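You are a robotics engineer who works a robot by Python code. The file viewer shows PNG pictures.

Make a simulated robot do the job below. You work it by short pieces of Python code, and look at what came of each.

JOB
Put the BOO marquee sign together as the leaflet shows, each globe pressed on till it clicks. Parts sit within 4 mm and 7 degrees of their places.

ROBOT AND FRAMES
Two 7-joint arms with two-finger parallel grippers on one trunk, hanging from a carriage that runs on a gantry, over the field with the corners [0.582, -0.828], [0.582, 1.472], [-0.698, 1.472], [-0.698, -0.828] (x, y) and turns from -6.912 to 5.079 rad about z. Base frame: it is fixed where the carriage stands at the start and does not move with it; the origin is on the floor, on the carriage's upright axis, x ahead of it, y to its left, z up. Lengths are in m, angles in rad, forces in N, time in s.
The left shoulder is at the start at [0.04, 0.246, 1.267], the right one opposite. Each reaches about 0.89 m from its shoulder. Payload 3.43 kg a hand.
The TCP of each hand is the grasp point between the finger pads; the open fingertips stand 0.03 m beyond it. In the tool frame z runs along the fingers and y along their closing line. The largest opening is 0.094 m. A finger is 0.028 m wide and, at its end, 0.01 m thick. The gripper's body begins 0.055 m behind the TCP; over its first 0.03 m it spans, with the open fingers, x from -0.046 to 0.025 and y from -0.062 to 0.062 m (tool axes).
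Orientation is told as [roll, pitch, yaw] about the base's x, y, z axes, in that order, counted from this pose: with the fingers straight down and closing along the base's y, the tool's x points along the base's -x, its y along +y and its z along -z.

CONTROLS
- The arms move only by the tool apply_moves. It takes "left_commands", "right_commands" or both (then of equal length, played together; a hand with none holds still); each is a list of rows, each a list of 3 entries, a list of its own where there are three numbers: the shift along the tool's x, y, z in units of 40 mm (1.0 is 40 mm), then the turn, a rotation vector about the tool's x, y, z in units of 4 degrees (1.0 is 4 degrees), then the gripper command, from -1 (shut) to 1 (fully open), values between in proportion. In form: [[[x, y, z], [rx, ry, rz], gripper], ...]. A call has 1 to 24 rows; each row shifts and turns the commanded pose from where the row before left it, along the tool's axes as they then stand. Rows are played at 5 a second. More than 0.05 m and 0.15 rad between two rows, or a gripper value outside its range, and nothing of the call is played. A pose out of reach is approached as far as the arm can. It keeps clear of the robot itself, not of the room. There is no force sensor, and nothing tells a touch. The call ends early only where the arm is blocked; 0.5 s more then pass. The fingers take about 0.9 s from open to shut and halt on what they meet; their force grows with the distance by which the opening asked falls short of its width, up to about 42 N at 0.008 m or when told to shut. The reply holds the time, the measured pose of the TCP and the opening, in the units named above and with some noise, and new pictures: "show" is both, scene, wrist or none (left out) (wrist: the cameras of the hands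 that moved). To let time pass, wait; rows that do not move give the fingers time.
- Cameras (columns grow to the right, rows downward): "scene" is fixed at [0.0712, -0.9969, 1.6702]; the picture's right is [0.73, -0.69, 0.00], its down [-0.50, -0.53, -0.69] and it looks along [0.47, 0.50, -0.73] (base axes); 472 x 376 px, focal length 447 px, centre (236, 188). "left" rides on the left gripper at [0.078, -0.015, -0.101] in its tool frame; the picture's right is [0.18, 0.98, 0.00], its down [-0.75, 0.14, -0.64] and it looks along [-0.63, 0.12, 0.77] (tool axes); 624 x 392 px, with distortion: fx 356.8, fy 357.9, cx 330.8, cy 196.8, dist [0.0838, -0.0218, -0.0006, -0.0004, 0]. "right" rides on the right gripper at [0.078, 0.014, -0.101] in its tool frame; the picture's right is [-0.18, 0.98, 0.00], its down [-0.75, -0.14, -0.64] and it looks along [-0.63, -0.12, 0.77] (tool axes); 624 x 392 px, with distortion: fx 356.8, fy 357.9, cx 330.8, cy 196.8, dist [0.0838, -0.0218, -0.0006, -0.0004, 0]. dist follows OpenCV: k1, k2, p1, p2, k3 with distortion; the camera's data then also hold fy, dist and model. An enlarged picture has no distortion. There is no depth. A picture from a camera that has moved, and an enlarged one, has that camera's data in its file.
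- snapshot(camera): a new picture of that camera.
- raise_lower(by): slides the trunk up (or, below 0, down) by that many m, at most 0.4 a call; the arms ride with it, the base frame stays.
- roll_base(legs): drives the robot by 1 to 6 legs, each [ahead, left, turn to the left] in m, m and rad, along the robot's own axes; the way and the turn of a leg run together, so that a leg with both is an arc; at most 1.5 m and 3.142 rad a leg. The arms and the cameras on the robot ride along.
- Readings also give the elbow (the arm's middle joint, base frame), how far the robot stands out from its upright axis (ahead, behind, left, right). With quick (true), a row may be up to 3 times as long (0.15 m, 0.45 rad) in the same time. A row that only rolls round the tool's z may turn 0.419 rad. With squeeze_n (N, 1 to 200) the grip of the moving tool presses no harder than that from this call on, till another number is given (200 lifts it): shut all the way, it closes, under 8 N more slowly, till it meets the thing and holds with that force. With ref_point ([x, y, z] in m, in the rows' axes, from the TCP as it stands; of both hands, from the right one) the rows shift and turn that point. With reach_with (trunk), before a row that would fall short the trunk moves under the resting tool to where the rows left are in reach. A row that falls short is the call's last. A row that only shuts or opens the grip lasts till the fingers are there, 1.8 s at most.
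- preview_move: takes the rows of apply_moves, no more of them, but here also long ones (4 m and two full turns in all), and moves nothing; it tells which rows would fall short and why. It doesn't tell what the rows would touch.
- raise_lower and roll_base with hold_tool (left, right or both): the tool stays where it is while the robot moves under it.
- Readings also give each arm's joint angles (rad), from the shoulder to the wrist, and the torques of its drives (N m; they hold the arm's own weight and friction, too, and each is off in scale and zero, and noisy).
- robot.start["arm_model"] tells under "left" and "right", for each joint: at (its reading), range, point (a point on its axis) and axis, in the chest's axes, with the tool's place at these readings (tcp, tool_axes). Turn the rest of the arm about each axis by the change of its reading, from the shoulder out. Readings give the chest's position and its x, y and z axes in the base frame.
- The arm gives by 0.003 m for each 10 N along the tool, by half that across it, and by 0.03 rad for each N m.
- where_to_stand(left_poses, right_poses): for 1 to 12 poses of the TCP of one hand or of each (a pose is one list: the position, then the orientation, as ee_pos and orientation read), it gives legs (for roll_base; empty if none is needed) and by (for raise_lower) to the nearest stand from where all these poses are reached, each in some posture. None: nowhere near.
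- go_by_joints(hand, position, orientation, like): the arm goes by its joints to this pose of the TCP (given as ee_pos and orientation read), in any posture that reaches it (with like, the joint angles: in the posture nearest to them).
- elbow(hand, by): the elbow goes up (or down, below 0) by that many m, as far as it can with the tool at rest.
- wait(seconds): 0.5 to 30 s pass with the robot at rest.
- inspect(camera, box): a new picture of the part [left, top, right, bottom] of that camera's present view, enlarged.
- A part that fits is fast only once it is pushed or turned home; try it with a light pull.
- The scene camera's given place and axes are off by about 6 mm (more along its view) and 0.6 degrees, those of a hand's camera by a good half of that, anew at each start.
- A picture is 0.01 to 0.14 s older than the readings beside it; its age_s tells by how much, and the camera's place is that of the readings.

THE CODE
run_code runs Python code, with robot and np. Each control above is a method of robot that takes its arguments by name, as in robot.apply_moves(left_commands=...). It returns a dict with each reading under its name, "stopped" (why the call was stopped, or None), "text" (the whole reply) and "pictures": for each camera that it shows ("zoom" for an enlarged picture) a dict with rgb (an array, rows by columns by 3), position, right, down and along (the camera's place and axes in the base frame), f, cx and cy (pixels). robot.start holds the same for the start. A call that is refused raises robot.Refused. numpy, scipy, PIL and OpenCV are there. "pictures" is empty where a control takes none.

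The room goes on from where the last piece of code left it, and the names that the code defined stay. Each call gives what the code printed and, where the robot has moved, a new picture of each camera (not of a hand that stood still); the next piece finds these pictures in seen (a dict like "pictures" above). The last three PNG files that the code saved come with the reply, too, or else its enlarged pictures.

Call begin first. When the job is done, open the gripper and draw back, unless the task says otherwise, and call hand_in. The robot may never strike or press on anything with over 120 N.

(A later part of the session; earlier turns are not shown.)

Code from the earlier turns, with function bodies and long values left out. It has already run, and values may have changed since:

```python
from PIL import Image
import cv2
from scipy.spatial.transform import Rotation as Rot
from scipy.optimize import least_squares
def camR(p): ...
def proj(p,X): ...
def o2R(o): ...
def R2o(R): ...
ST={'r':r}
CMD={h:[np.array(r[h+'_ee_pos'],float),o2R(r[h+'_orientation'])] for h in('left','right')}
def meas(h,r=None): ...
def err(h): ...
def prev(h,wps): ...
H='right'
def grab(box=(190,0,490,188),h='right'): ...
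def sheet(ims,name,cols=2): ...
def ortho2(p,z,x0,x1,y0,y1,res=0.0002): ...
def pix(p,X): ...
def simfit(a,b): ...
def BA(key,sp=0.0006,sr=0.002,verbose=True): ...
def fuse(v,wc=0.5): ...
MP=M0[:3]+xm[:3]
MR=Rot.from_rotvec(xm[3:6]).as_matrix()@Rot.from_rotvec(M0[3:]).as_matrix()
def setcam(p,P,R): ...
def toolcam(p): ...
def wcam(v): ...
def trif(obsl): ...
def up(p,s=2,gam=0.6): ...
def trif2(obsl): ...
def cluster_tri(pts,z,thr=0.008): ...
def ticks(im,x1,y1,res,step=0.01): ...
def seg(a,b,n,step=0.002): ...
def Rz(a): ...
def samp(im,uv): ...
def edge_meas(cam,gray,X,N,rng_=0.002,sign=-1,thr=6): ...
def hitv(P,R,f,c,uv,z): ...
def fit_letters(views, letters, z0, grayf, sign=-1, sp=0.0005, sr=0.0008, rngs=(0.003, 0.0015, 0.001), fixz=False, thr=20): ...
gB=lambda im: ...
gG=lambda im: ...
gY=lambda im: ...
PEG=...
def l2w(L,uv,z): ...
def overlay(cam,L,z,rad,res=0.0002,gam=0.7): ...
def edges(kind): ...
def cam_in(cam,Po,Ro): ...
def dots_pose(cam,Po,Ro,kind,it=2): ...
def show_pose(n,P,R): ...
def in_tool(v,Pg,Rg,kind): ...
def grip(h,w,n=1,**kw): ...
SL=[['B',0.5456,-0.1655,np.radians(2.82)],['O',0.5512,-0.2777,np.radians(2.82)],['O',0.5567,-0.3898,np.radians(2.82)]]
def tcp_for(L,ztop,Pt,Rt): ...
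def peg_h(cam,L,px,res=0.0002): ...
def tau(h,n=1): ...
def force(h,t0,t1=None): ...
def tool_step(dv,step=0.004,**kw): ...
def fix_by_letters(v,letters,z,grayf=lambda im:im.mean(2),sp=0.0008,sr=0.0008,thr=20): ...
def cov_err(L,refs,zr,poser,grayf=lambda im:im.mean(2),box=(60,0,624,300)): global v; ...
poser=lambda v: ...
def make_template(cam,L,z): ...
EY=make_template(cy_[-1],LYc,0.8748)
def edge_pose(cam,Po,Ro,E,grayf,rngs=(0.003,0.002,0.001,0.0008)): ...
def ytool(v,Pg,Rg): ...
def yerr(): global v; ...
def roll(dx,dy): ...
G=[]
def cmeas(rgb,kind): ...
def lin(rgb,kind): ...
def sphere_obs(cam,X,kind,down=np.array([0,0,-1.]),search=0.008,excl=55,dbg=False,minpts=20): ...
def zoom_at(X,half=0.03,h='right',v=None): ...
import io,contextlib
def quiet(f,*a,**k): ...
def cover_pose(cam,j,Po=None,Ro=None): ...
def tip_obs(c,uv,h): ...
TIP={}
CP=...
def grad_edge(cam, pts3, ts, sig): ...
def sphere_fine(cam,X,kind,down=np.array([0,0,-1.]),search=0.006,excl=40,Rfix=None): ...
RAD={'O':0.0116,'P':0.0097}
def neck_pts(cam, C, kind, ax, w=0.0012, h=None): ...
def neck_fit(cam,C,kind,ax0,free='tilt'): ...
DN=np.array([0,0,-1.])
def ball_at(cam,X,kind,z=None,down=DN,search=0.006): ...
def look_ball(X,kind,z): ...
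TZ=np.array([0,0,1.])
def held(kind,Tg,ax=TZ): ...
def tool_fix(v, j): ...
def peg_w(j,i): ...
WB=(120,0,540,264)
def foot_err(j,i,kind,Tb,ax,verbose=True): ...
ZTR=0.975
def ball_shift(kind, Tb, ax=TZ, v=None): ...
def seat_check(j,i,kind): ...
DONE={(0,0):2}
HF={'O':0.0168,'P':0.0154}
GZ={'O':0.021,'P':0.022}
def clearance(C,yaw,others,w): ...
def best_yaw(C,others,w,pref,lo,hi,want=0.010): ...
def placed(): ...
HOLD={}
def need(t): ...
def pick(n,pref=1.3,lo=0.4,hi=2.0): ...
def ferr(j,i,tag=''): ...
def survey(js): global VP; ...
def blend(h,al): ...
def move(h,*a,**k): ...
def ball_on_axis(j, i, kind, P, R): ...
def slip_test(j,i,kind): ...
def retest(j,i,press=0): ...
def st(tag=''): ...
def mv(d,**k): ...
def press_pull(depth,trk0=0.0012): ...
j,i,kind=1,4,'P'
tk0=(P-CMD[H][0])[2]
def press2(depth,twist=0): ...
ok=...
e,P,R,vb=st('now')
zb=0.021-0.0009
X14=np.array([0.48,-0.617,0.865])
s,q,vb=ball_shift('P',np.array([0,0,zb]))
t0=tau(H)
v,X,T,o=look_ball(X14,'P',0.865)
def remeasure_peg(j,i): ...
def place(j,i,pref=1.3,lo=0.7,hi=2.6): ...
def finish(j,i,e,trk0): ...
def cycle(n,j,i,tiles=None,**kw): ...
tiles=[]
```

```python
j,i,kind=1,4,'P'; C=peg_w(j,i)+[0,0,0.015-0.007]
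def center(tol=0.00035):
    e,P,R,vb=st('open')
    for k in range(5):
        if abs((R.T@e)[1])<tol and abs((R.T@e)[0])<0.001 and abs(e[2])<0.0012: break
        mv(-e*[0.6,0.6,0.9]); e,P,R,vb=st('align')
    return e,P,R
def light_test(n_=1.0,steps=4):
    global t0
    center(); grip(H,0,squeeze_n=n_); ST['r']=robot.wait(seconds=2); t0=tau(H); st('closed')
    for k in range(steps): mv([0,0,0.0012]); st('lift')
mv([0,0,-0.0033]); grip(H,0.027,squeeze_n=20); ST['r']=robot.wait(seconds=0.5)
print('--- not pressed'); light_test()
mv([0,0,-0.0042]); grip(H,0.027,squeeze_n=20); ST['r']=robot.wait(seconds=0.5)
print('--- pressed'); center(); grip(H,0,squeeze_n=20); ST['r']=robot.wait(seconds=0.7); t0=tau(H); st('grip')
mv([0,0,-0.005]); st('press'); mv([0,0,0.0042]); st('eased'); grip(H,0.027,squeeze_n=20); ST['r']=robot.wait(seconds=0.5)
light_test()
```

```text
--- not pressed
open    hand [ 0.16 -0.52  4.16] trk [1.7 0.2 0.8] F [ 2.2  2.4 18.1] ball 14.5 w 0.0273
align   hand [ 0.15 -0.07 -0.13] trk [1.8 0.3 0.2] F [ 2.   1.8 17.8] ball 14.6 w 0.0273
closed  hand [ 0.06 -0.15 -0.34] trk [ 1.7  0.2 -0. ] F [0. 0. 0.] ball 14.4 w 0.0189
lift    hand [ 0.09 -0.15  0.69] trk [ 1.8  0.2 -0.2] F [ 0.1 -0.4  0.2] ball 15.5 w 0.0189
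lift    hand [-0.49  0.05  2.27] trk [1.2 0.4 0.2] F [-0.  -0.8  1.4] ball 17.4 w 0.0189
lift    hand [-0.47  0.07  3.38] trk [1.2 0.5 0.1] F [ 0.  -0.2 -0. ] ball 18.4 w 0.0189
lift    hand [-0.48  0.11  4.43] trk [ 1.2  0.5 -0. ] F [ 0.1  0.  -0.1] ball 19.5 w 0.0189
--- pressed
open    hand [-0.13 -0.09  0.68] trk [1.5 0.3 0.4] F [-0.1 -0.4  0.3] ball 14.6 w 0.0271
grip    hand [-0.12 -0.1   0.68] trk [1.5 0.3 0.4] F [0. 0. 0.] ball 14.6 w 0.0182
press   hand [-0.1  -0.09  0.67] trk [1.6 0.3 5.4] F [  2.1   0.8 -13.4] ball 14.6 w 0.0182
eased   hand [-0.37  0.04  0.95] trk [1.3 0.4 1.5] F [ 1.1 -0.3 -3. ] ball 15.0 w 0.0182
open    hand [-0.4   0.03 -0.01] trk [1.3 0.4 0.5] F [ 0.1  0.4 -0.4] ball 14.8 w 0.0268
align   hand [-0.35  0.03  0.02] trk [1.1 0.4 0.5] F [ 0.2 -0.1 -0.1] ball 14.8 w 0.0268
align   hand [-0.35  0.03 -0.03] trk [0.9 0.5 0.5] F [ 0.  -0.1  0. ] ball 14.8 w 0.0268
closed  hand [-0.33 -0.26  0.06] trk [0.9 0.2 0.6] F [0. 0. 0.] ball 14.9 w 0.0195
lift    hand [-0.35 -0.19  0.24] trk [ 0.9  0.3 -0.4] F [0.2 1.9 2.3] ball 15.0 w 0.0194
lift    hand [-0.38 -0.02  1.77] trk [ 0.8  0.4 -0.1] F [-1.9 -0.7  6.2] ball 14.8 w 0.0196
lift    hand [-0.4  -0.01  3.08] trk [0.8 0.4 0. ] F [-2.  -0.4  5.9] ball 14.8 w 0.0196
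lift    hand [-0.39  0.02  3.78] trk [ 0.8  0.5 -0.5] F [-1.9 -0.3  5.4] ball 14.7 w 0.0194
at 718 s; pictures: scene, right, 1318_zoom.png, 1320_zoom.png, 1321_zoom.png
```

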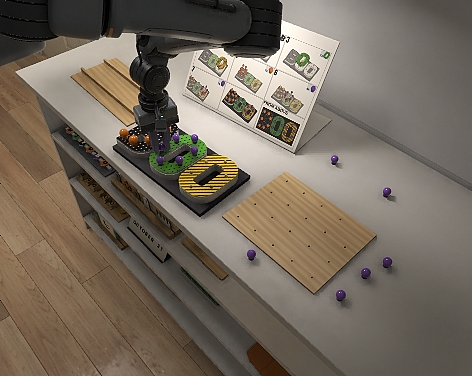

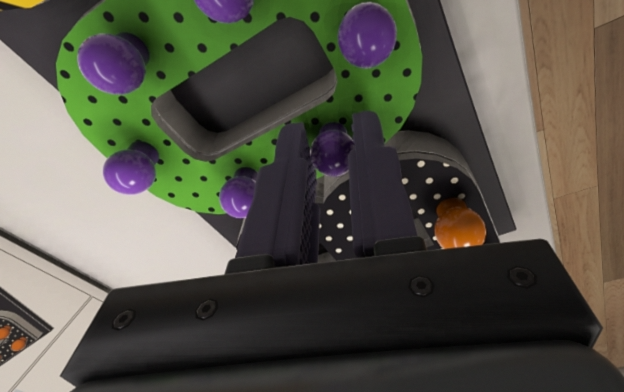

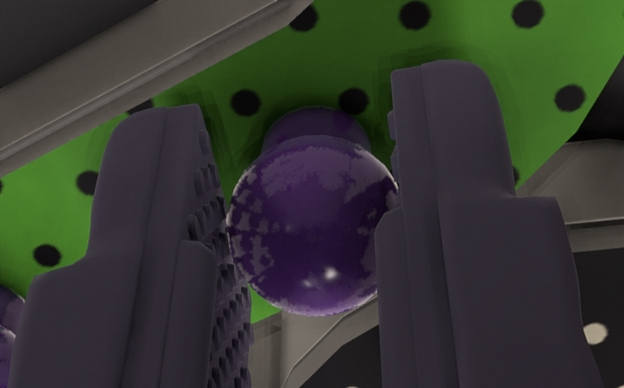

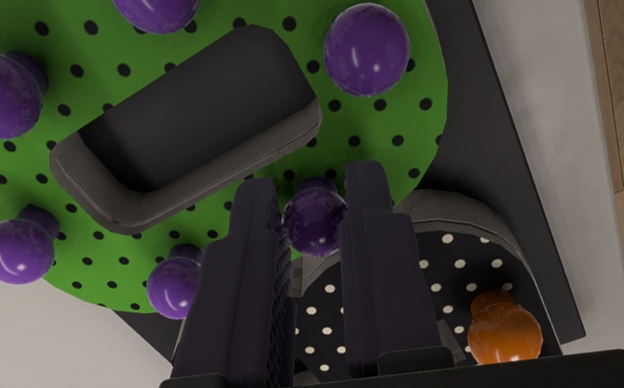

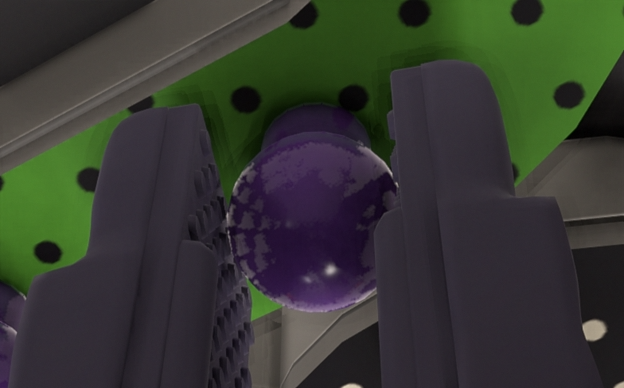

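```python
grip(H,0.027,squeeze_n=20); ST['r']=robot.wait(seconds=0.5); st('open'); DONE[(1,4)]=11
move(H,d=[0,0,0.022],step=0.007,hold=1); vz,X=seat_check(1,4,'P')
def hand_state(j,i,kind,gz):
    v=fuse(grab(box=WB),0.1); P,R=tool_fix(v,j)[:2]; return P+R@[0,0,gz]-(peg_w(j,i)+[0,0,HF[kind]-0.0074]),P,R
def gentle_test(j,i,kind):
    # fingers are open round the seated globe
    gz=GZ[kind]-0.001
    for k in range(5):
        e,P,R=hand_state(j,i,kind,gz); t=R.T@e
        if abs(t[1])<0.0004 and abs(t[0])<0.0015 and abs(t[2])<0.002: break
        if k<4: mv(-e*[0.6,0.6,0.9])
    grip(H,0,squeeze_n=1); ST['r']=robot.wait(seconds=2); w0=ST['r']['right_gripper_width']
    e0,P,R=hand_state(j,i,kind,gz); h0,q0,_=ball_on_axis(j,i,kind,P,R)
    with contextlib.redirect_stdout(io.StringIO()): move(H,d=[0,0,0.0045],step=0.0009,hold=1)
    e1,P,R=hand_state(j,i,kind,gz); h1,q1,vb=ball_on_axis(j,i,kind,P,R); HOLD['vs']=vb; w1=ST['r']['right_gripper_width']
    ok=(e1-e0)[2]>0.0025 and h1-h0<0.0012 and max(w0,w1)<2*RAD[kind]+0.0007
    print('  1 N TEST',(j,i),'off y %.2f hand rose %.1f mm; ball %.1f -> %.1f mm (q %.2f %.2f) width %.4f %.4f'%(t[1]*1000,(e1-e0)[2]*1000,h0*1000,h1*1000,q0,q1,w0,w1),'FAST' if ok else 'NOT FAST')
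    if h1-h0>=0.0012: mv([0,0,-(h1-h0)+0.0005])
    grip(H,2*RAD[kind]+0.008,squeeze_n=20); ST['r']=robot.wait(seconds=0.5)
    return ok
def finish(j,i,e,trk0):
    kind,Tb=HOLD['kind'],HOLD['Tb']; wrel=2*RAD[kind]+0.008
    mv([0,0,-(e[2]+0.007)-0.0048]); e,trk,F=ferr(j,i,'press')
    if trk[2]-trk0<0.0044:
        mv([0,0,-(0.005-(trk[2]-trk0))]); e,trk,F=ferr(j,i,'press')
    s,q,vb=ball_shift(kind,Tb); print('  slip',round(s,2)); HOLD['vp']=vb
    assert e[2]<-0.005 and abs(s)<1.4
    mv([0,0,trk[2]-trk0-0.0008])
    grip(H,wrel,squeeze_n=20); ST['r']=robot.wait(seconds=0.5); DONE[(j,i)]=HOLD['n']
    assert gentle_test(j,i,kind),'not fast'
    move(H,d=[0,0,0.022],step=0.007,hold=1)
    HOLD['vz'],X=seat_check(j,i,kind)
tiles=[up(vz,0.6,0.65)]
try:
    cycle(14,2,4,tiles)
finally:
    sheet(tiles+[HOLD['tip']],'a.png',3)
```

```text
open    hand [-0.33  0.01  4.96] trk [0.9 0.4 0.7] F [-1.5  0.4  0.5] ball 14.6 w 0.0266
  seated: ball over cover mm 15.57 off axis [-0.13  0.06] by size [-0.4 -0.6 16.9] n 29
PICK 14 P [ 0.4809 -0.6171  0.865 ] yaw 1.3 clear 0.1656
  hover [ 0.6  0.5 52.7] 96 [ 0.4799 -0.6179  0.8654]
  low [ 0.65  0.17 21.83] 102 [ 0.4799 -0.6174  0.8643]
  held [ 0.75  0.   21.83] q 0.48 w 0.0183 neck (array([-0.0259, -0.0139,  0.9996]), 0.0155, 46, 54)
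PLACE 2 4 yaw 1.3 clear 0.0152
  peg in cover [0.29 0.52] was [-0.08  0.51] corr [1.  1.1 0.1] [ 0.   -0.01  0.03]
  hover  foot-tip [0.48 1.1  7.1 ] n 546 0.25 corr [ 1.   1.2 -0.2] trk [0.9 1.2 0.1] F [0. 0. 0.]
  align  foot-tip [0.5  0.61 2.24] n 546 0.24 corr [1.1 1.3 0.4] trk [1.3 1.5 0.1] F [-0.1  0.1 -1.1]
  align  foot-tip [0.43 0.54 2.28] n 547 0.25 corr [1.1 1.3 0.4] trk [1.7 2.  0.2] F [ 0.1 -0.6  0. ]
  align  foot-tip [-0.18 -0.38  2.39] n 554 0.23 corr [0.8 0.6 0.3] trk [1.4 1.6 0.4] F [ 0.4  0.2 -1. ]
  slip on the way -0.6
  enter  foot-tip [0.31 0.52 0.22] n 545 0.25 corr [ 1.1  1.1 -0.3] trk [1.8 2.2 0.6] F [-0.2 -0.4  0.6]
  enter  foot-tip [ 0.07  0.15 -2.38] n 539 0.25 corr [0.9 2.2 0.3] trk [1.7 2.1 0.4] F [-0.5 -1.7  3.1]
  enter  foot-tip [-0.39 -0.44 -3.79] n 533 0.27 corr [0.9 0.6 0.8] trk [1.2 1.6 1.4] F [-0.2  0.1 -0.4]
  press  foot-tip [ 0.28  0.09 -6.64] n 522 0.26 corr [1.3 1.2 0.2] trk [2.  2.  6.6] F [  1.2  -1.8 -14.8]
  slip -0.55
  1 N TEST (2, 4) off y 0.38 hand rose 2.7 mm; ball 14.5 -> 14.7 mm (q 0.46 0.49) width 0.0191 0.0194 FAST
  seated: ball over cover mm 15.3 off axis [-0.38  0.18] by size [-0.8 -0.8 17.2] n 40
at 753 s; pictures: scene, right, a.png
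```

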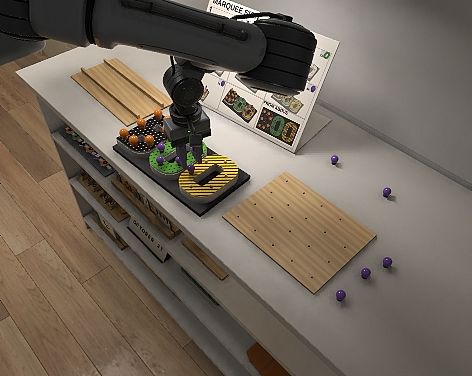

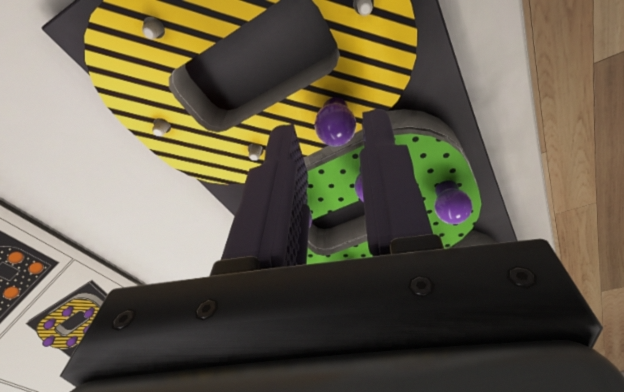

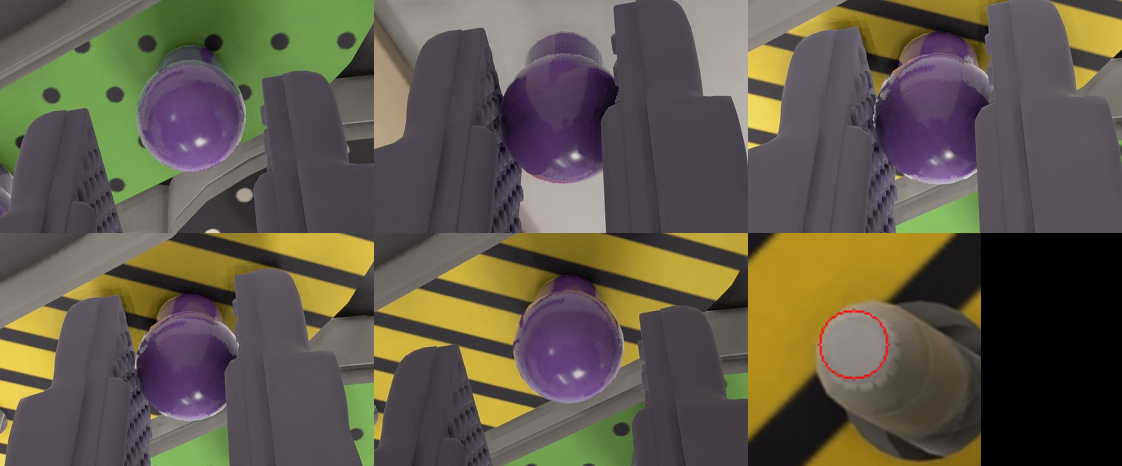

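```python
_tool_fix0=tool_fix
def tool_fix(v,j):
    if j<2: return _tool_fix0(v,j)
    P,R=v['fus']; Po,Ro=CP[j]; x=np.zeros(7)
    def cam(x):
        R2=Rot.from_rotvec(x[3:6]).as_matrix()@R; return cam_in(setcam(v['p'],P+x[:3]+R2@MP,R2@MR),Po,Ro)
    gray=gY(v['p']['rgb'].astype(float)); X=np.c_[EY[:,:2],np.zeros(len(EY))]; N=np.c_[EY[:,2:],np.zeros(len(EY))]
    for rg_ in(0.0028,0.0015,0.0009):
        ok,uv,t=edge_meas(cam(x),gray,X,N,rg_,-1,20); uv=uv[ok]
        def f(x):
            c=cam(x); Y=hitv(c['position'],camR(c),c['f'],np.array([c['cx'],c['cy']]),uv,0); e=(((Y-X[ok])*N[ok]).sum(1)-x[6])/(rg_/6)
            return np.r_[0.4*np.sign(e)*np.sqrt(np.log1p(e*e)),x[:3]/0.001,x[3:6]/0.0008]
        s=least_squares(f,x,x_scale=0.001); x=s.x
    return P+x[:3],Rot.from_rotvec(x[3:6]).as_matrix()@R,ok.sum(),np.median(np.abs(t[ok]-x[6]))*1000,x[:6]
print(_tool_fix0(HOLD['v'],2)[2:],tool_fix(HOLD['v'],2)[2:])
CP[2]=(CP[2][0]-[0.001,0.0011,0],CP[2][1])
move(H,[*CMD[H][0][:2],1.0],step=0.02)
roll(0.07,-0.13)
tiles=[]
try:
    cycle(16,2,5,tiles); cycle(17,2,3,tiles)
finally:
    if tiles: sheet(tiles,'a.png',4)
```

```text
(np.int64(522), np.float64(0.2578101233813127), array([ 0.0013,  0.0012,  0.0002, -0.0001, -0.0001,  0.0002])) (np.int64(520), np.float64(0.07585679923431093), array([ 0.0009,  0.0009,  0.0005, -0.0001, -0.0003,  0.0006]))
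None [0.302, -0.2798, 0.004] [0.3005, -0.2806, 1.4202] [0.5995, -0.4853, 1.0002]
PICK 16 P [ 0.5423 -0.8097  0.865 ] yaw 1.3 clear 0.0399
  hover [-0.4 -0.9 53.1] 120 [ 0.5417 -0.8095  0.8656]
  low [-0.78 -0.14 22.61] 80 [ 0.542  -0.8091  0.8659]
  held [-0.78  0.   22.61] q 0.4 w 0.018 neck (array([ 0.0142, -0.0193,  0.9997]), 0.0155, 40, 54)
PLACE 2 5 yaw 1.3 clear 0.0131
  peg in cover [0.07 0.51] was [-0.08  0.39] corr [-0.4 -0.4  0.3] [-0.01 -0.01  0.02]
  hover  foot-tip [ 0.42 -0.34  6.95] n 419 0.07 corr [-0.4 -0.1  0.6] trk [ 0.6 -0.3 -0. ] F [0. 0. 0.]
  align  foot-tip [-0.25 -0.01  2.67] n 421 0.06 corr [-0.  -0.7  0.4] trk [ 0.2 -0.1  0.4] F [ 0.5  0.4 -1.6]
  slip on the way -0.5
  enter  foot-tip [ 0.52 -0.97  0.48] n 420 0.06 corr [-0.3  0.2  0. ] trk [ 0.9 -1.1  0.6] F [-0.4 -0.4  1.8]
  enter  foot-tip [-0.16 -0.19 -2.35] n 420 0.07 corr [ 0.2 -0.   0.2] trk [ 0.5 -0.8  0.2] F [-0.5  0.3  2. ]
  enter  foot-tip [-0.06 -0.26 -4.43] n 419 0.07 corr [ 0.2 -0.7 -0. ] trk [ 0.5 -1.   0.5] F [-0.3  0.8 -0.6]
  press  foot-tip [-0.28  0.36 -7.53] n 421 0.06 corr [-0.1 -0.4  0.9] trk [ 0.3 -0.4  4.8] F [ 0.7  1.1 -9.4]
  press  foot-tip [-0.29  0.37 -7.53] n 421 0.06 corr [-0.1 -0.4  1. ] trk [ 0.3 -0.4  5.5] F [  1.5   1.7 -13. ]
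  slip 0.35
  1 N TEST (2, 5) off y 0.31 hand rose 3.9 mm; ball 14.6 -> 14.6 mm (q 0.47 0.51) width 0.0190 0.0195 FAST
  seated: ball over cover mm 15.11 off axis [ 0.01 -0.01] by size [-1.2 -2.6 20.2] n 45
PICK 17 P [ 0.6219 -0.8131  0.865 ] yaw 1.3 clear 0.0199
  hover [-0.8  0.2 53.5] 108 [ 0.6222 -0.8126  0.8665]
  low [ 0.57  0.23 20.69] 83 [ 0.6217 -0.8135  0.8648]
  held [ 0.72  0.   20.69] q 0.48 w 0.0182 neck (array([-0.0291, -0.0133,  0.9995]), 0.0155, 39, 54)
PLACE 2 3 yaw 1.3 clear 0.0197
  peg in cover [-0.01  0.6 ] was [-0.16  0.58] corr [-0.  -0.5 -0.1] [-0.01 -0.02  0.05]
  hover  foot-tip [0.54 0.53 6.08] n 673 0.08 corr [0.2 0.1 0.8] trk [ 0.7  0.5 -0.9] F [0. 0. 0.]
  align  foot-tip [-0.04  0.01  2.76] n 652 0.08 corr [ 0.3  0.1 -0.9] trk [ 0.6  0.5 -0.4] F [-0.8  0.1 -0.9]
  slip on the way 0.1
  enter  foot-tip [-0.03 -0.1   0.4 ] n 640 0.09 corr [ 0.  -0.2 -0.3] trk [ 0.6  0.4 -0.3] F [ 0.6 -0.1 -1.3]
  enter  foot-tip [ 0.04 -0.18 -1.45] n 637 0.09 corr [0.5 0.4 0.1] trk [0.7 0.3 0.2] F [ 0.6  0.  -0.7]
  enter  foot-tip [ 0.05 -0.25 -4.39] n 619 0.08 corr [ 0.6  0.3 -0.1] trk [ 0.7  0.1 -0.3] F [ 0.2  0.1 -1.5]
  press  foot-tip [-0.21 -0.32 -6.2 ] n 607 0.08 corr [0.  0.6 0.5] trk [ 0.4 -0.   5.3] F [  1.3   1.3 -20.3]
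  slip -0.05
  1 N TEST (2, 3) off y -0.04 hand rose 2.7 mm; ball 14.5 -> 14.4 mm (q 0.51 0.49) width 0.0195 0.0196 FAST
  seated: ball over cover mm 15.24 off axis [-0.19  0.09] by size [-1.  -1.6 18.6] n 59
at 817 s; pictures: scene, right, left, a.png
```

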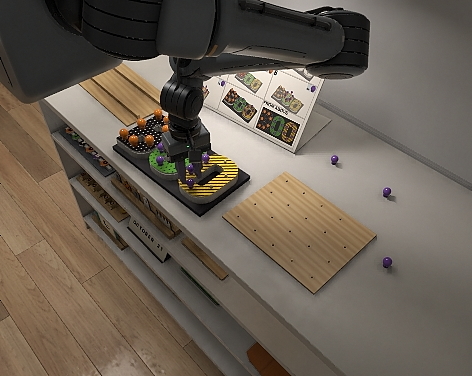

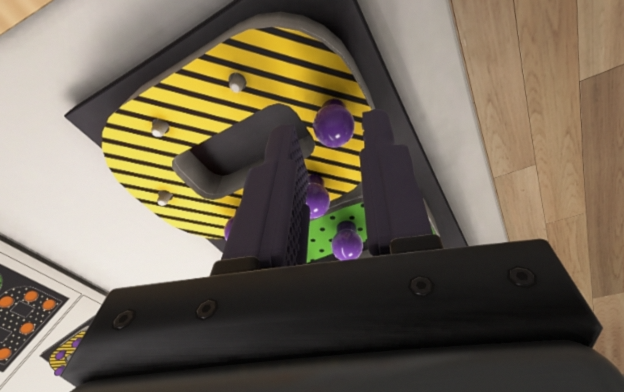

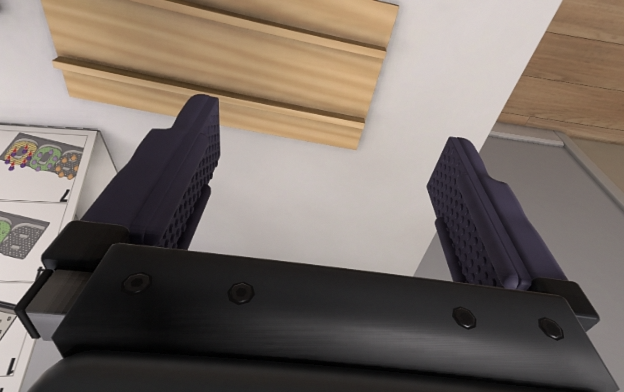

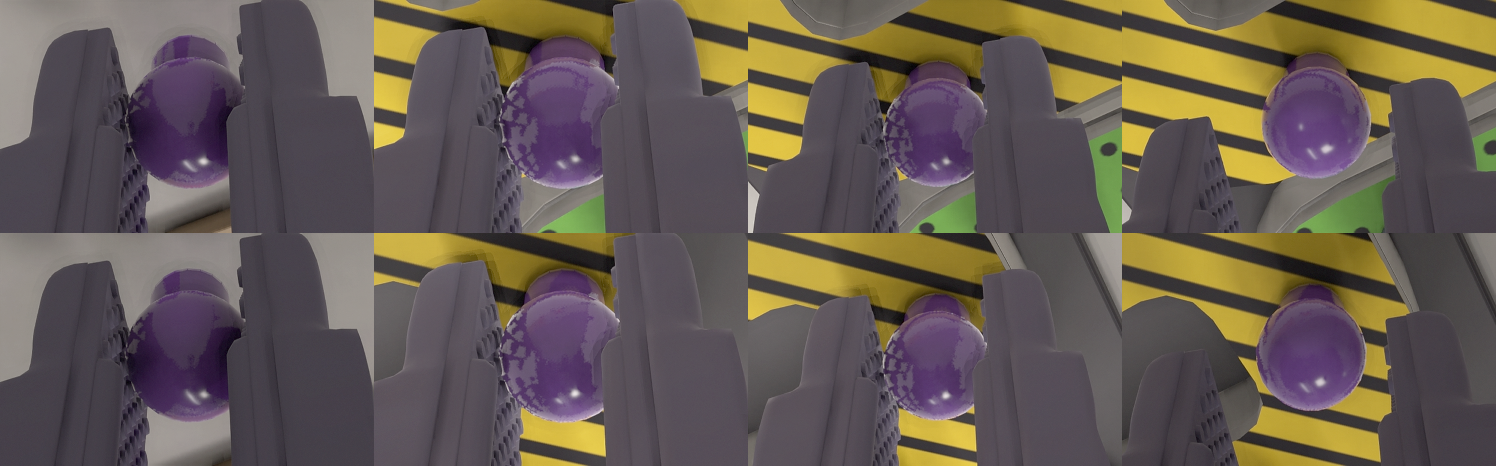

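```python
tiles=[]
try:
    cycle(18,2,2,tiles); cycle(10,2,1,tiles)
finally:
    if tiles: sheet(tiles,'a.png',4)
```

```text
PICK 18 P [ 0.6777 -0.8281  0.865 ] yaw 1.3 clear 0.1707
  hover [ 0.6 -0.1 52.2] 102 [ 0.6769 -0.8286  0.8661]
  low [-0.52  0.14 21.66] 81 [ 0.6779 -0.8274  0.865 ]
  held [-0.42  0.   21.66] q 0.47 w 0.018 neck (array([-0.0244, -0.0092,  0.9997]), 0.0155, 47, 53)
PLACE 2 2 yaw 1.3 clear 0.0102
  peg in cover [-0.14  0.53] was [-0.24  0.51] corr [0.5 0.1 0.3] [-0.03 -0.04  0.07]
  hover  foot-tip [ 0.02 -0.59  7.02] n 610 0.09 corr [ 0.2 -0.4  0.6] trk [ 0.1 -0.6  0. ] F [0. 0. 0.]
  align  foot-tip [0.31 0.28 2.01] n 610 0.1 corr [-0.   0.5 -0. ] trk [ 0.4 -0.1 -0.2] F [-0.4 -1.   1.6]
  slip on the way 0.2
  enter  foot-tip [ 0.08  0.03 -0.17] n 603 0.1 corr [-0.2  0.2  0.7] trk [ 0.3 -0.3  0.1] F [ 0.1  0.8 -1.2]
  enter  foot-tip [ 0.08  0.01 -2.28] n 586 0.09 corr [ 0.4 -0.   0.2] trk [ 0.4 -0.3  0.3] F [ 0.3  1.2 -1.7]
  enter  foot-tip [-0.27  0.35 -4.64] n 567 0.09 corr [ 0.6  0.2 -0.7] trk [0.  0.1 0.4] F [-0.1  2.7 -2.7]
  press  foot-tip [-0.18 -0.06 -6.81] n 554 0.1 corr [-0.5  0.4  0.4] trk [ 0.2 -0.4  5.4] F [  2.    1.4 -16.4]
  slip -0.0
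  1 N TEST (2, 2) off y 0.38 hand rose 4.2 mm; ball 14.3 -> 14.3 mm (q 0.49 0.51) width 0.0194 0.0195 FAST
  seated: ball over cover mm 15.37 off axis [ 0.02 -0.01] by size [-0.5 -1.1 17.5] n 57
PICK 10 P [ 0.8514 -0.7114  0.865 ] yaw 1.3 clear 0.1298
  hover [-0.9  0.9 53.5] 94 [ 0.8512 -0.7117  0.8658]
  low [ 0.8  -0.77 21.81] 87 [ 0.8503 -0.7113  0.8657]
  low [ 0.52  0.4  21.29] 81 [ 0.8496 -0.7107  0.8644]
  held [ 0.92  0.   21.29] q 0.47 w 0.0181 neck (array([-0.0326, -0.007 ,  0.9994]), 0.0155, 45, 54)
PLACE 2 1 yaw 1.3 clear 0.0134
  peg in cover [-0.13  0.47] was [-0.24  0.39] corr [ 0.6 -0.2  0.4] [-0.03 -0.04  0.1 ]
  hover  foot-tip [ 0.48 -0.48  6.73] n 587 0.09 corr [0.6 0.1 0. ] trk [ 0.5 -0.4 -0.3] F [0. 0. 0.]
  align  foot-tip [0.23 1.18 2.6 ] n 576 0.09 corr [0.1 0.2 0.7] trk [0.7 0.9 0.1] F [ 0.3  0.9 -0.9]
  align  foot-tip [ 0.29 -0.37  2.6 ] n 569 0.09 corr [0.5 1.1 0.3] trk [0.9 0.3 0.5] F [0.  0.1 0.3]
  slip on the way -0.4
  enter  foot-tip [ 0.2  -0.15  0.42] n 561 0.1 corr [ 0.3 -0.1  0.6] trk [1.  0.3 0.7] F [ 0.4  1.3 -2.9]
  enter  foot-tip [-0.16  0.16 -2.96] n 542 0.09 corr [ 0.2 -0.3  0.5] trk [ 0.7  0.6 -0.2] F [-0.   0.2 -1.9]
  enter  foot-tip [-0.09 -0.12 -5.05] n 532 0.09 corr [0.8 0.2 0.3] trk [0.7 0.4 0.1] F [ 0.3  1.3 -3. ]
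  press  foot-tip [-0.12 -0.09 -6.62] n 526 0.09 corr [ 1.  -0.6  0.3] trk [0.7 0.3 5.3] F [  2.2   0.7 -14.5]
  slip 0.1
  1 N TEST (2, 1) off y -0.32 hand rose 4.5 mm; ball 14.6 -> 14.4 mm (q 0.51 0.52) width 0.0193 0.0198 FAST
  seated: ball over cover mm 15.21 off axis [ 0.14 -0.07] by size [-0.8 -2.1 19.2] n 69
at 881 s; pictures: scene, right, a.png
```

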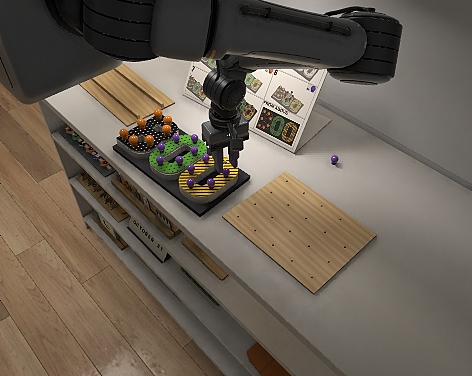

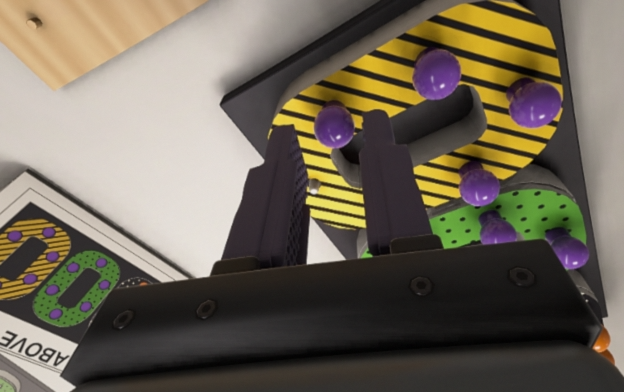

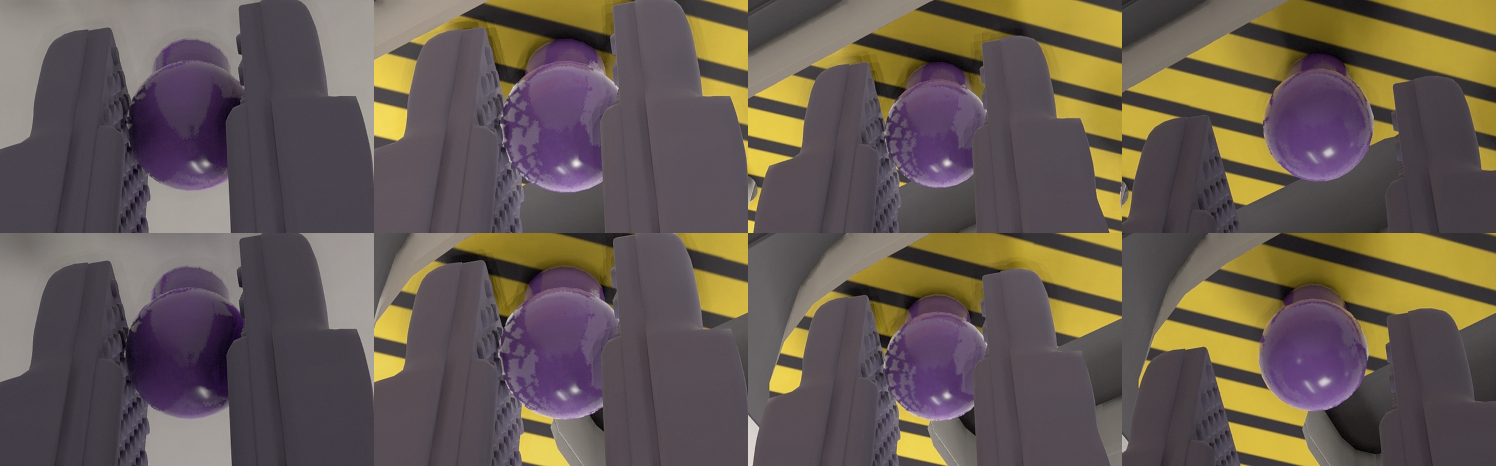

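```python
tiles=[]
try:
    move(H,[*CMD[H][0][:2],ZTR],step=0.02); move(H,[0.72,-0.58,ZTR])
    pick(9,pref=1.2); move(H,[*CMD[H][0][:2],ZTR],step=0.02); move(H,[0.72,-0.58,ZTR],step=0.025)
    place(2,0); tiles+= [up(HOLD[k],0.6,0.65) for k in('vb','vp','vs','vz')]
finally:
    if tiles: sheet(tiles,'a.png',4)
print(len(DONE),sorted(DONE))
```

```text
PICK 9 P [ 0.849  -0.5519  0.865 ] yaw 1.2 clear 1
  hover [-0.  -0.3 52.5] 98 [ 0.8477 -0.5533  0.8668]
  low [ 0.67  0.75 22.09] 64 [ 0.8488 -0.5525  0.8652]
  low [-0.67  0.33 22.29] 70 [ 0.8492 -0.5521  0.8655]
  held [-0.22  0.   22.29] q 0.44 w 0.0181 neck (array([-0.0355, -0.0237,  0.9991]), 0.0155, 45, 53)
PLACE 2 0 yaw 1.3 clear 0.0103
  peg in cover [0.02 0.48] was [-0.16  0.32] corr [-0.3 -0.4  0.6] [-0.01  0.    0.01]
  hover  foot-tip [ 0.32 -0.35  6.97] n 342 0.06 corr [-0.1 -0.1  0.6] trk [ 0.5 -0.1 -0. ] F [0. 0. 0.]
  align  foot-tip [ 0.18 -0.25  2.48] n 329 0.07 corr [ 0.2 -0.7  0.3] trk [ 0.7 -0.3  0.2] F [ 0.4  0.6 -1.7]
  slip on the way -0.4
  enter  foot-tip [-0.52  0.52  0.86] n 329 0.06 corr [ 0.1 -0.7  0.3] trk [0.1 0.3 1. ] F [ 0.1  0.1 -0.3]
  enter  foot-tip [ 0.2  -0.08 -2.18] n 324 0.07 corr [-0.1 -0.2  0. ] trk [ 0.5 -0.1  0.4] F [-0.1  0.4 -0.3]
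  enter  foot-tip [ 0.17 -0.05 -4.42] n 322 0.07 corr [ 0.1 -1.   0.4] trk [ 0.6 -0.   0.5] F [-0.3  0.  -0.3]
  press  foot-tip [ 0.4  -0.15 -6.77] n 323 0.07 corr [-0.3  0.4  0.9] trk [ 0.9 -0.1  5.6] F [  1.9   1.  -12.3]
  slip -0.95
  1 N TEST (2, 0) off y 0.11 hand rose 3.8 mm; ball 14.6 -> 14.7 mm (q 0.48 0.50) width 0.0191 0.0191 FAST
  seated: ball over cover mm 15.03 off axis [ 0.21 -0.1 ] by size [-1.2 -3.  20.8] n 57
19 [(0, 0), (0, 1), (0, 2), (0, 3), (0, 4), (0, 5), (0, 6), (1, 0), (1, 1), (1, 2), (1, 3), (1, 4), (1, 5), (2, 0), (2, 1), (2, 2), (2, 3), (2, 4), (2, 5)]
at 913 s; pictures: scene, right, a.png
```

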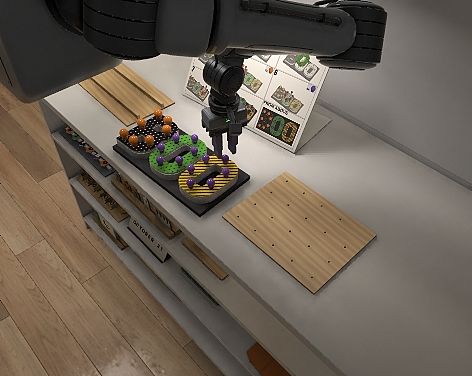

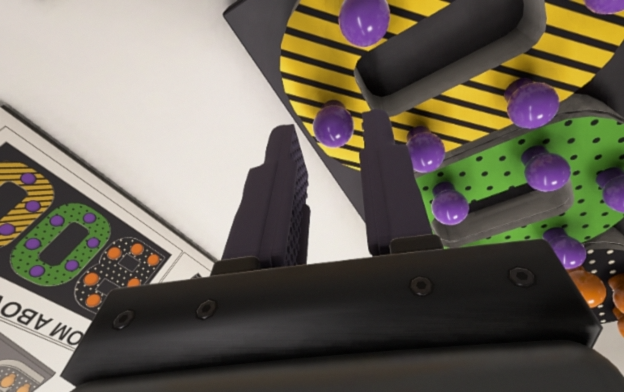

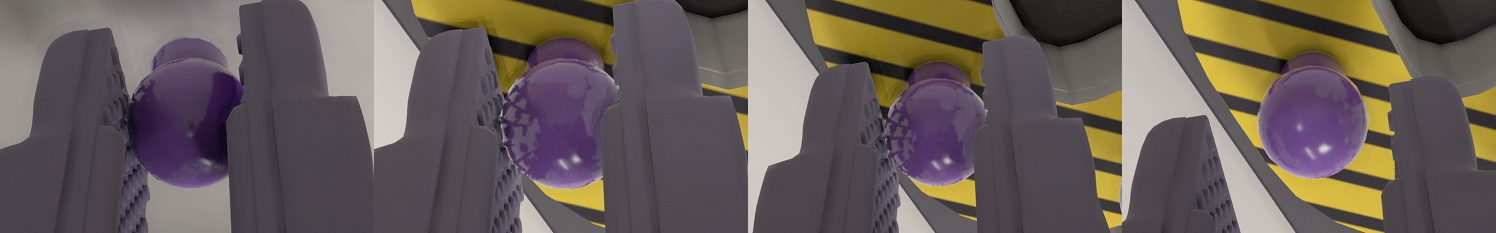

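```python
def ball_xy(j,i,kind,P,R):
    v=zoom_at(peg_w(j,i)+[0,0,0.006],0.022); c=setcam(v['p'],P+R@MP,R@MR); o=c['position']; im=cv2.GaussianBlur(np.sqrt(c['rgb'].astype(float)),(0,0),1.2); gy=np.gradient(im,axis=0); gx=np.gradient(im,axis=1)
    C0=peg_w(j,i)+[0,0,HF[kind]-0.0074]; an=np.radians(np.arange(0,360,5.)); d=(C0-o)/np.linalg.norm(C0-o); e1=DN-d*(DN@d); e1/=np.linalg.norm(e1); e2=np.cross(d,e1); U=np.cos(an)[:,None]*e1+np.sin(an)[:,None]*e2
    uv0=proj(c,C0+U*RAD[kind]); n=proj(c,C0+U*(RAD[kind]+1e-4))-uv0; n/=np.linalg.norm(n,axis=1)[:,None]; best=(0,None)
    for dx in np.arange(-0.0016,0.00161,0.0001):
        for dy in np.arange(-0.0016,0.00161,0.0001):
            uv=uv0+proj(c,C0+[dx,dy,0])-proj(c,C0); g=np.stack([samp(gx[...,k],uv)*n[:,0]+samp(gy[...,k],uv)*n[:,1] for k in range(3)],1); s=np.minimum(np.linalg.norm(g,axis=1),0.6).mean()
            if s>best[0]: best=(s,np.array([dx,dy,0]))
    return best
def recheck(j,i):
    kind='O' if j==0 else 'P'; wrel=2*RAD[kind]+0.008; C=peg_w(j,i)+[0,0,HF[kind]-0.0074]
    others=[(peg_w(a_,b_)+[0,0,0.01],RAD['O' if a_==0 else 'P']) for a_,b_ in DONE if (a_,b_)!=(j,i)]
    yaw,cl=best_yaw(C,others,wrel,1.3,0.7,2.6); print('CHECK',j,i,'yaw',round(yaw,2),'clear',round(cl,4)); assert cl>0.004
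    need(prev(H,[([*C[:2],0.962],[0,0,yaw]),(C+[0,0,0.015],[0,0,yaw])]))
    move(H,[*CMD[H][0][:2],0.962],step=0.02); move(H,[*C[:2],0.962],[0,0,yaw],w=wrel); move(H,C+[0,0,0.046],step=0.01,hold=1)
    gz=GZ[kind]-0.001; e,P,R=hand_state(j,i,kind,gz); s,dv=ball_xy(j,i,kind,P,R); print('  hover',(e*1000).round(1),'ball off',(dv*1000).round(1),round(s,2))
    assert np.abs(e[:2]).max()<0.003 and s>0.35
    dv=R[:,1]*(dv@R[:,1]); TIP[j][i,:2]+=(CP[j][1].T@dv)[:2]
    move(H,d=-e+dv,step=0.006,hold=1)
    ok=gentle_test(j,i,kind); move(H,d=[0,0,0.022],step=0.007,hold=1); return ok
move(H,[*CMD[H][0][:2],1.0],step=0.02); move(H,[0.6,-0.42,1.0])
roll(-0.07,0.14)
move(H,[0.55,-0.28,1.0],[0,0,1.3],hold=1)
v=fuse(grab(box=WB),0.); Po,Ro=cover_pose(wcam(v),1,*CP[1]); show_pose('green',Po,Ro); show_pose('was',*CP[1])
CP[1]=(np.r_[Po[:2],0.8886],Rz(Rot.from_matrix(Ro).as_euler('xyz')[2]))
RES={}; tiles=[]
for i in(1,2,3,5,0):
    RES[(1,i)]=recheck(1,i); tiles.append(up(HOLD['vs'],0.6,0.65))
sheet(tiles,'a.png',3); print(RES)
```

```text
None [0.2276, -0.1428, 0.004] [0.2288, -0.1423, 1.4215] [0.5294, -0.2803, 0.9997]
green [ 550.17 -276.85  889.33] [-0.   -0.03  3.16]
was [ 550.4  -276.61  888.6 ] [0.   0.   3.36]
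CHECK 1 1 yaw 1.3 clear 0.0135
  hover [ 0.6  0.  25.4] ball off [0.5 0.  0. ] 0.53
  1 N TEST (1, 1) off y -0.31 hand rose 3.1 mm; ball 13.8 -> 14.0 mm (q 0.48 0.50) width 0.0194 0.0195 FAST
CHECK 1 2 yaw 1.3 clear 0.0103
  hover [ 1.4  0.2 24.3] ball off [0.6 0.  0. ] 0.51
  1 N TEST (1, 2) off y -0.11 hand rose 3.7 mm; ball 13.8 -> 13.7 mm (q 0.47 0.46) width 0.0194 0.0193 FAST
CHECK 1 3 yaw 1.3 clear 0.0108
  hover [ 1.5  0.2 25. ] ball off [ 0.7 -0.2  0. ] 0.5
  1 N TEST (1, 3) off y -0.23 hand rose 4.3 mm; ball 13.7 -> 13.8 mm (q 0.47 0.48) width 0.0192 0.0192 FAST
CHECK 1 5 yaw 1.3 clear 0.0103
  hover [ 1.5  0.5 25.7] ball off [ 0.2 -0.8  0. ] 0.49
  1 N TEST (1, 5) off y 0.30 hand rose 3.6 mm; ball 13.7 -> 13.6 mm (q 0.45 0.47) width 0.0191 0.0198 FAST
CHECK 1 0 yaw 1.3 clear 0.0099
  hover [ 0.5 -0.1 25.2] ball off [ 0.2 -0.8  0. ] 0.53
  1 N TEST (1, 0) off y 0.20 hand rose 3.9 mm; ball 14.0 -> 13.9 mm (q 0.46 0.48) width 0.0194 0.0195 FAST
{(1, 1): True, (1, 2): True, (1, 3): True, (1, 5): True, (1, 0): True}
at 976 s; pictures: scene, right, left, a.png
```

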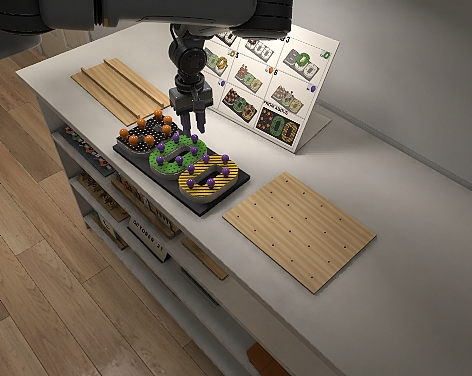

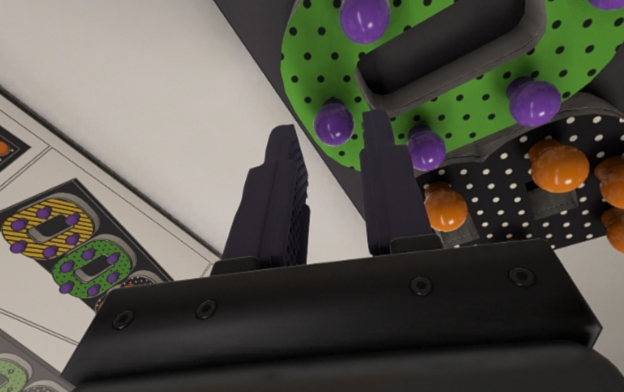

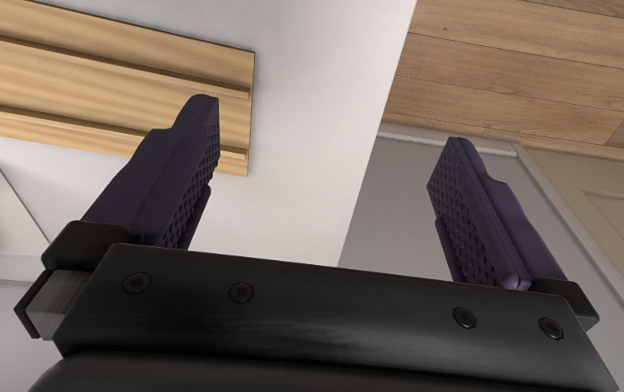

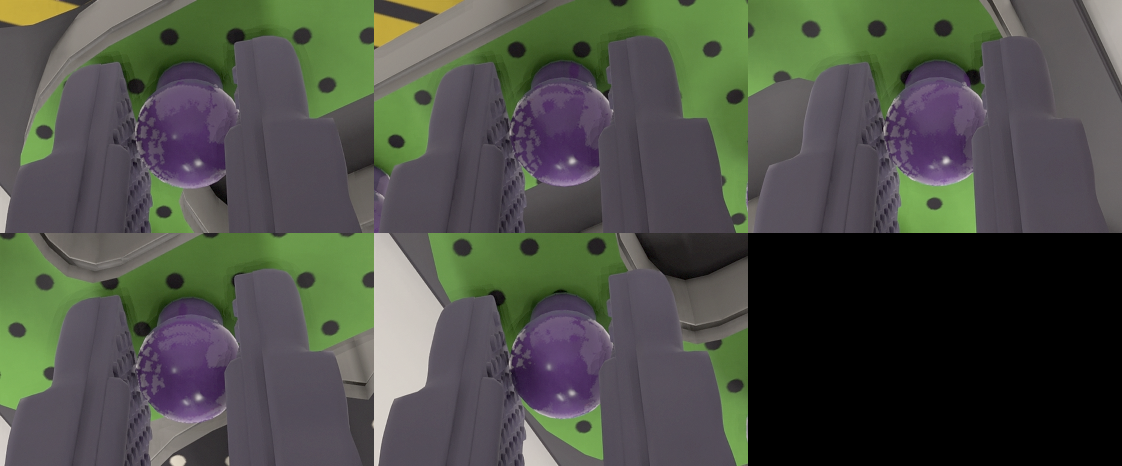

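```python
move(H,[*CMD[H][0][:2],0.99],step=0.02); move(H,[0.55,-0.17,0.99],[0,0,1.3],hold=1)
v=fuse(grab(box=WB),0.); Po,Ro=cover_pose(wcam(v),0,*CP[0]); show_pose('B',Po,Ro); show_pose('was',*CP[0])
CP[0]=(np.r_[Po[:2],0.8886],Rz(Rot.from_matrix(Ro).as_euler('xyz')[2]))
tiles=[]
try:
    for i in range(7):
        RES[(0,i)]=recheck(0,i); tiles.append(up(HOLD['vs'],0.6,0.65))
finally:
    sheet(tiles,'a.png',4); print(RES)
```

```text
B [ 544.47 -165.55  888.95] [ 0.02 -0.02  3.1 ]
was [ 544.2 -165.3  888.6] [0.   0.   3.19]
CHECK 0 0 yaw 1.3 clear 0.0127
  hover [ 1.3 -0.3 25.9] ball off [0.5 0.8 0. ] 0.54
  1 N TEST (0, 0) off y -0.15 hand rose 3.6 mm; ball 17.7 -> 17.0 mm (q 0.50 0.50) width 0.0231 0.0235 FAST
CHECK 0 1 yaw 1.3 clear 0.0107
  hover [ 1.2  0.2 25.5] ball off [0.1 0.1 0. ] 0.55
  1 N TEST (0, 1) off y -0.29 hand rose 3.1 mm; ball 16.6 -> 16.6 mm (q 0.47 0.46) width 0.0234 0.0220 FAST
CHECK 0 2 yaw 1.3 clear 0.0107
  hover [ 1.3  0.5 26.1] ball off [0.1 0.1 0. ] 0.55
  1 N TEST (0, 2) off y 0.18 hand rose 3.0 mm; ball 16.7 -> 18.1 mm (q 0.52 0.52) width 0.0229 0.0231 NOT FAST
CHECK 0 3 yaw 1.95 clear 0.0106
  hover [ 1.5  0.1 25.4] ball off [0.2 1.  0. ] 0.56
  1 N TEST (0, 3) off y -0.22 hand rose 3.4 mm; ball 17.6 -> 17.6 mm (q 0.52 0.51) width 0.0232 0.0234 FAST
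CHECK 0 4 yaw 1.95 clear 0.0106
  hover [ 0.6 -0.3 25.9] ball off [0.3 0.7 0. ] 0.54
  1 N TEST (0, 4) off y -0.16 hand rose 3.1 mm; ball 17.5 -> 16.7 mm (q 0.44 0.43) width 0.0231 0.0235 FAST
CHECK 0 5 yaw 1.3 clear 0.0124
  hover [-0.2 -0.7 25.6] ball off [0.9 0.5 0. ] 0.55
  1 N TEST (0, 5) off y -0.14 hand rose 3.0 mm; ball 16.8 -> 16.7 mm (q 0.52 0.54) width 0.0231 0.0232 FAST
CHECK 0 6 yaw 1.3 clear 0.0168
  hover [-0.  -0.2 26. ] ball off [0.1 0.8 0. ] 0.54
  1 N TEST (0, 6) off y 0.12 hand rose 3.9 mm; ball 17.2 -> 17.2 mm (q 0.47 0.48) width 0.0235 0.0235 FAST
{(1, 1): True, (1, 2): True, (1, 3): True, (1, 5): True, (1, 0): True, (0, 0): True, (0, 1): True, (0, 2): np.False_, (0, 3): True, (0, 4): True, (0, 5): True, (0, 6): True}
at 1070 s; pictures: scene, right, a.png
```

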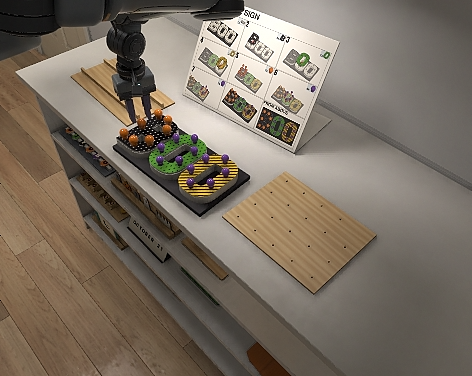

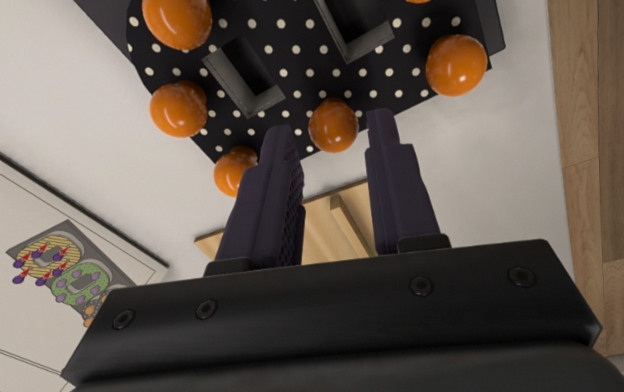

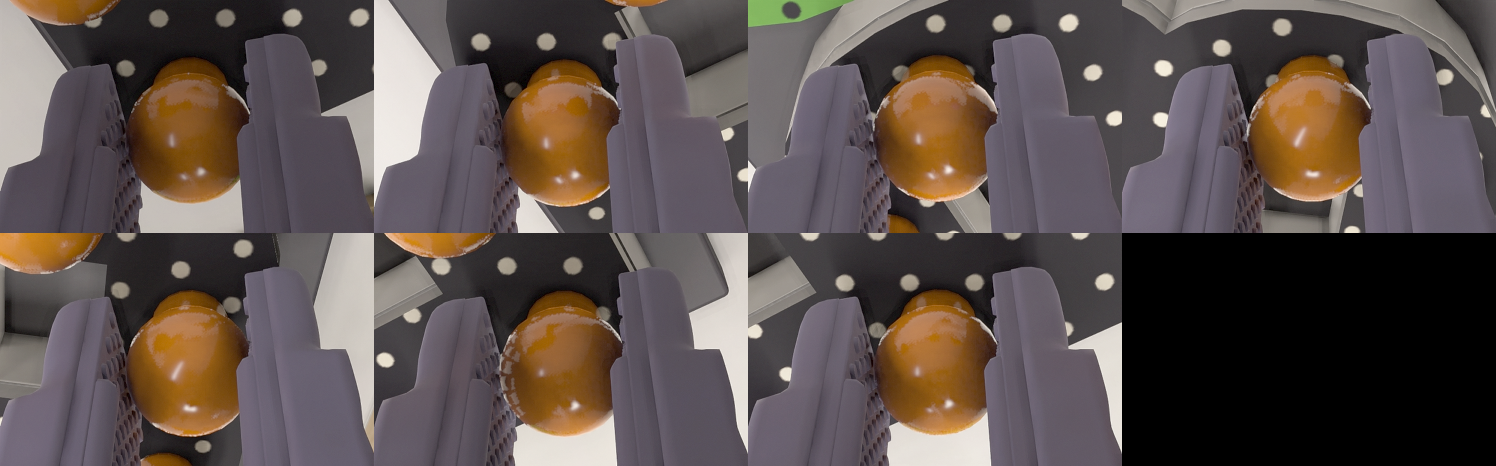

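```python
def long_test(j,i):
    kind='O' if j==0 else 'P'; wrel=2*RAD[kind]+0.008; C=peg_w(j,i)+[0,0,HF[kind]-0.0074]; gz=0.018
    others=[(peg_w(a_,b_)+[0,0,0.01],RAD['O' if a_==0 else 'P']) for a_,b_ in DONE if (a_,b_)!=(j,i)]
    yaw,cl=best_yaw(C,others,wrel,1.3,0.7,2.6); print('CHECK',j,i,'yaw',round(yaw,2),'clear',round(cl,4)); assert cl>0.004
    move(H,[*CMD[H][0][:2],0.962],step=0.02); move(H,[*C[:2],0.962],[0,0,yaw],w=wrel); move(H,C+[0,0,0.046],step=0.01,hold=1)
    e,P,R=hand_state(j,i,kind,gz); move(H,d=-e,step=0.006,hold=1)
    for k in range(5):
        e,P,R=hand_state(j,i,kind,gz); t=R.T@e
        if abs(t[1])<0.0004 and abs(t[0])<0.0015 and abs(t[2])<0.002: break
        if k<4: mv(-e*[0.6,0.6,0.9])
    grip(H,0,squeeze_n=1); ST['r']=robot.wait(seconds=2); T=[]; hs=[]
    for k in range(5):
        if k: 
            with contextlib.redirect_stdout(io.StringIO()): move(H,d=[0,0,0.002],step=0.001,hold=1)
        e,P,R=hand_state(j,i,kind,gz); h,q,vb=ball_on_axis(j,i,kind,P,R); T.append(up(vb,0.6,0.65)); hs.append(h)
        print('  hand %.1f ball %.1f q %.2f w %.4f'%(e[2]*1000,h*1000,q,ST['r']['right_gripper_width']))
        if h-hs[0]>0.003: break
    return T,hs
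T,hs=long_test(0,2); sheet(T,'a.png',3)
```

```text
CHECK 0 2 yaw 1.3 clear 0.0107
  hand -0.3 ball 17.8 q 0.50 w 0.0230
  hand 1.6 ball 18.0 q 0.50 w 0.0231
  hand 3.1 ball 16.8 q 0.53 w 0.0231
  hand 5.2 ball 16.6 q 0.53 w 0.0231
  hand 6.8 ball 16.7 q 0.54 w 0.0231
at 1082 s; pictures: scene, right, a.png
```

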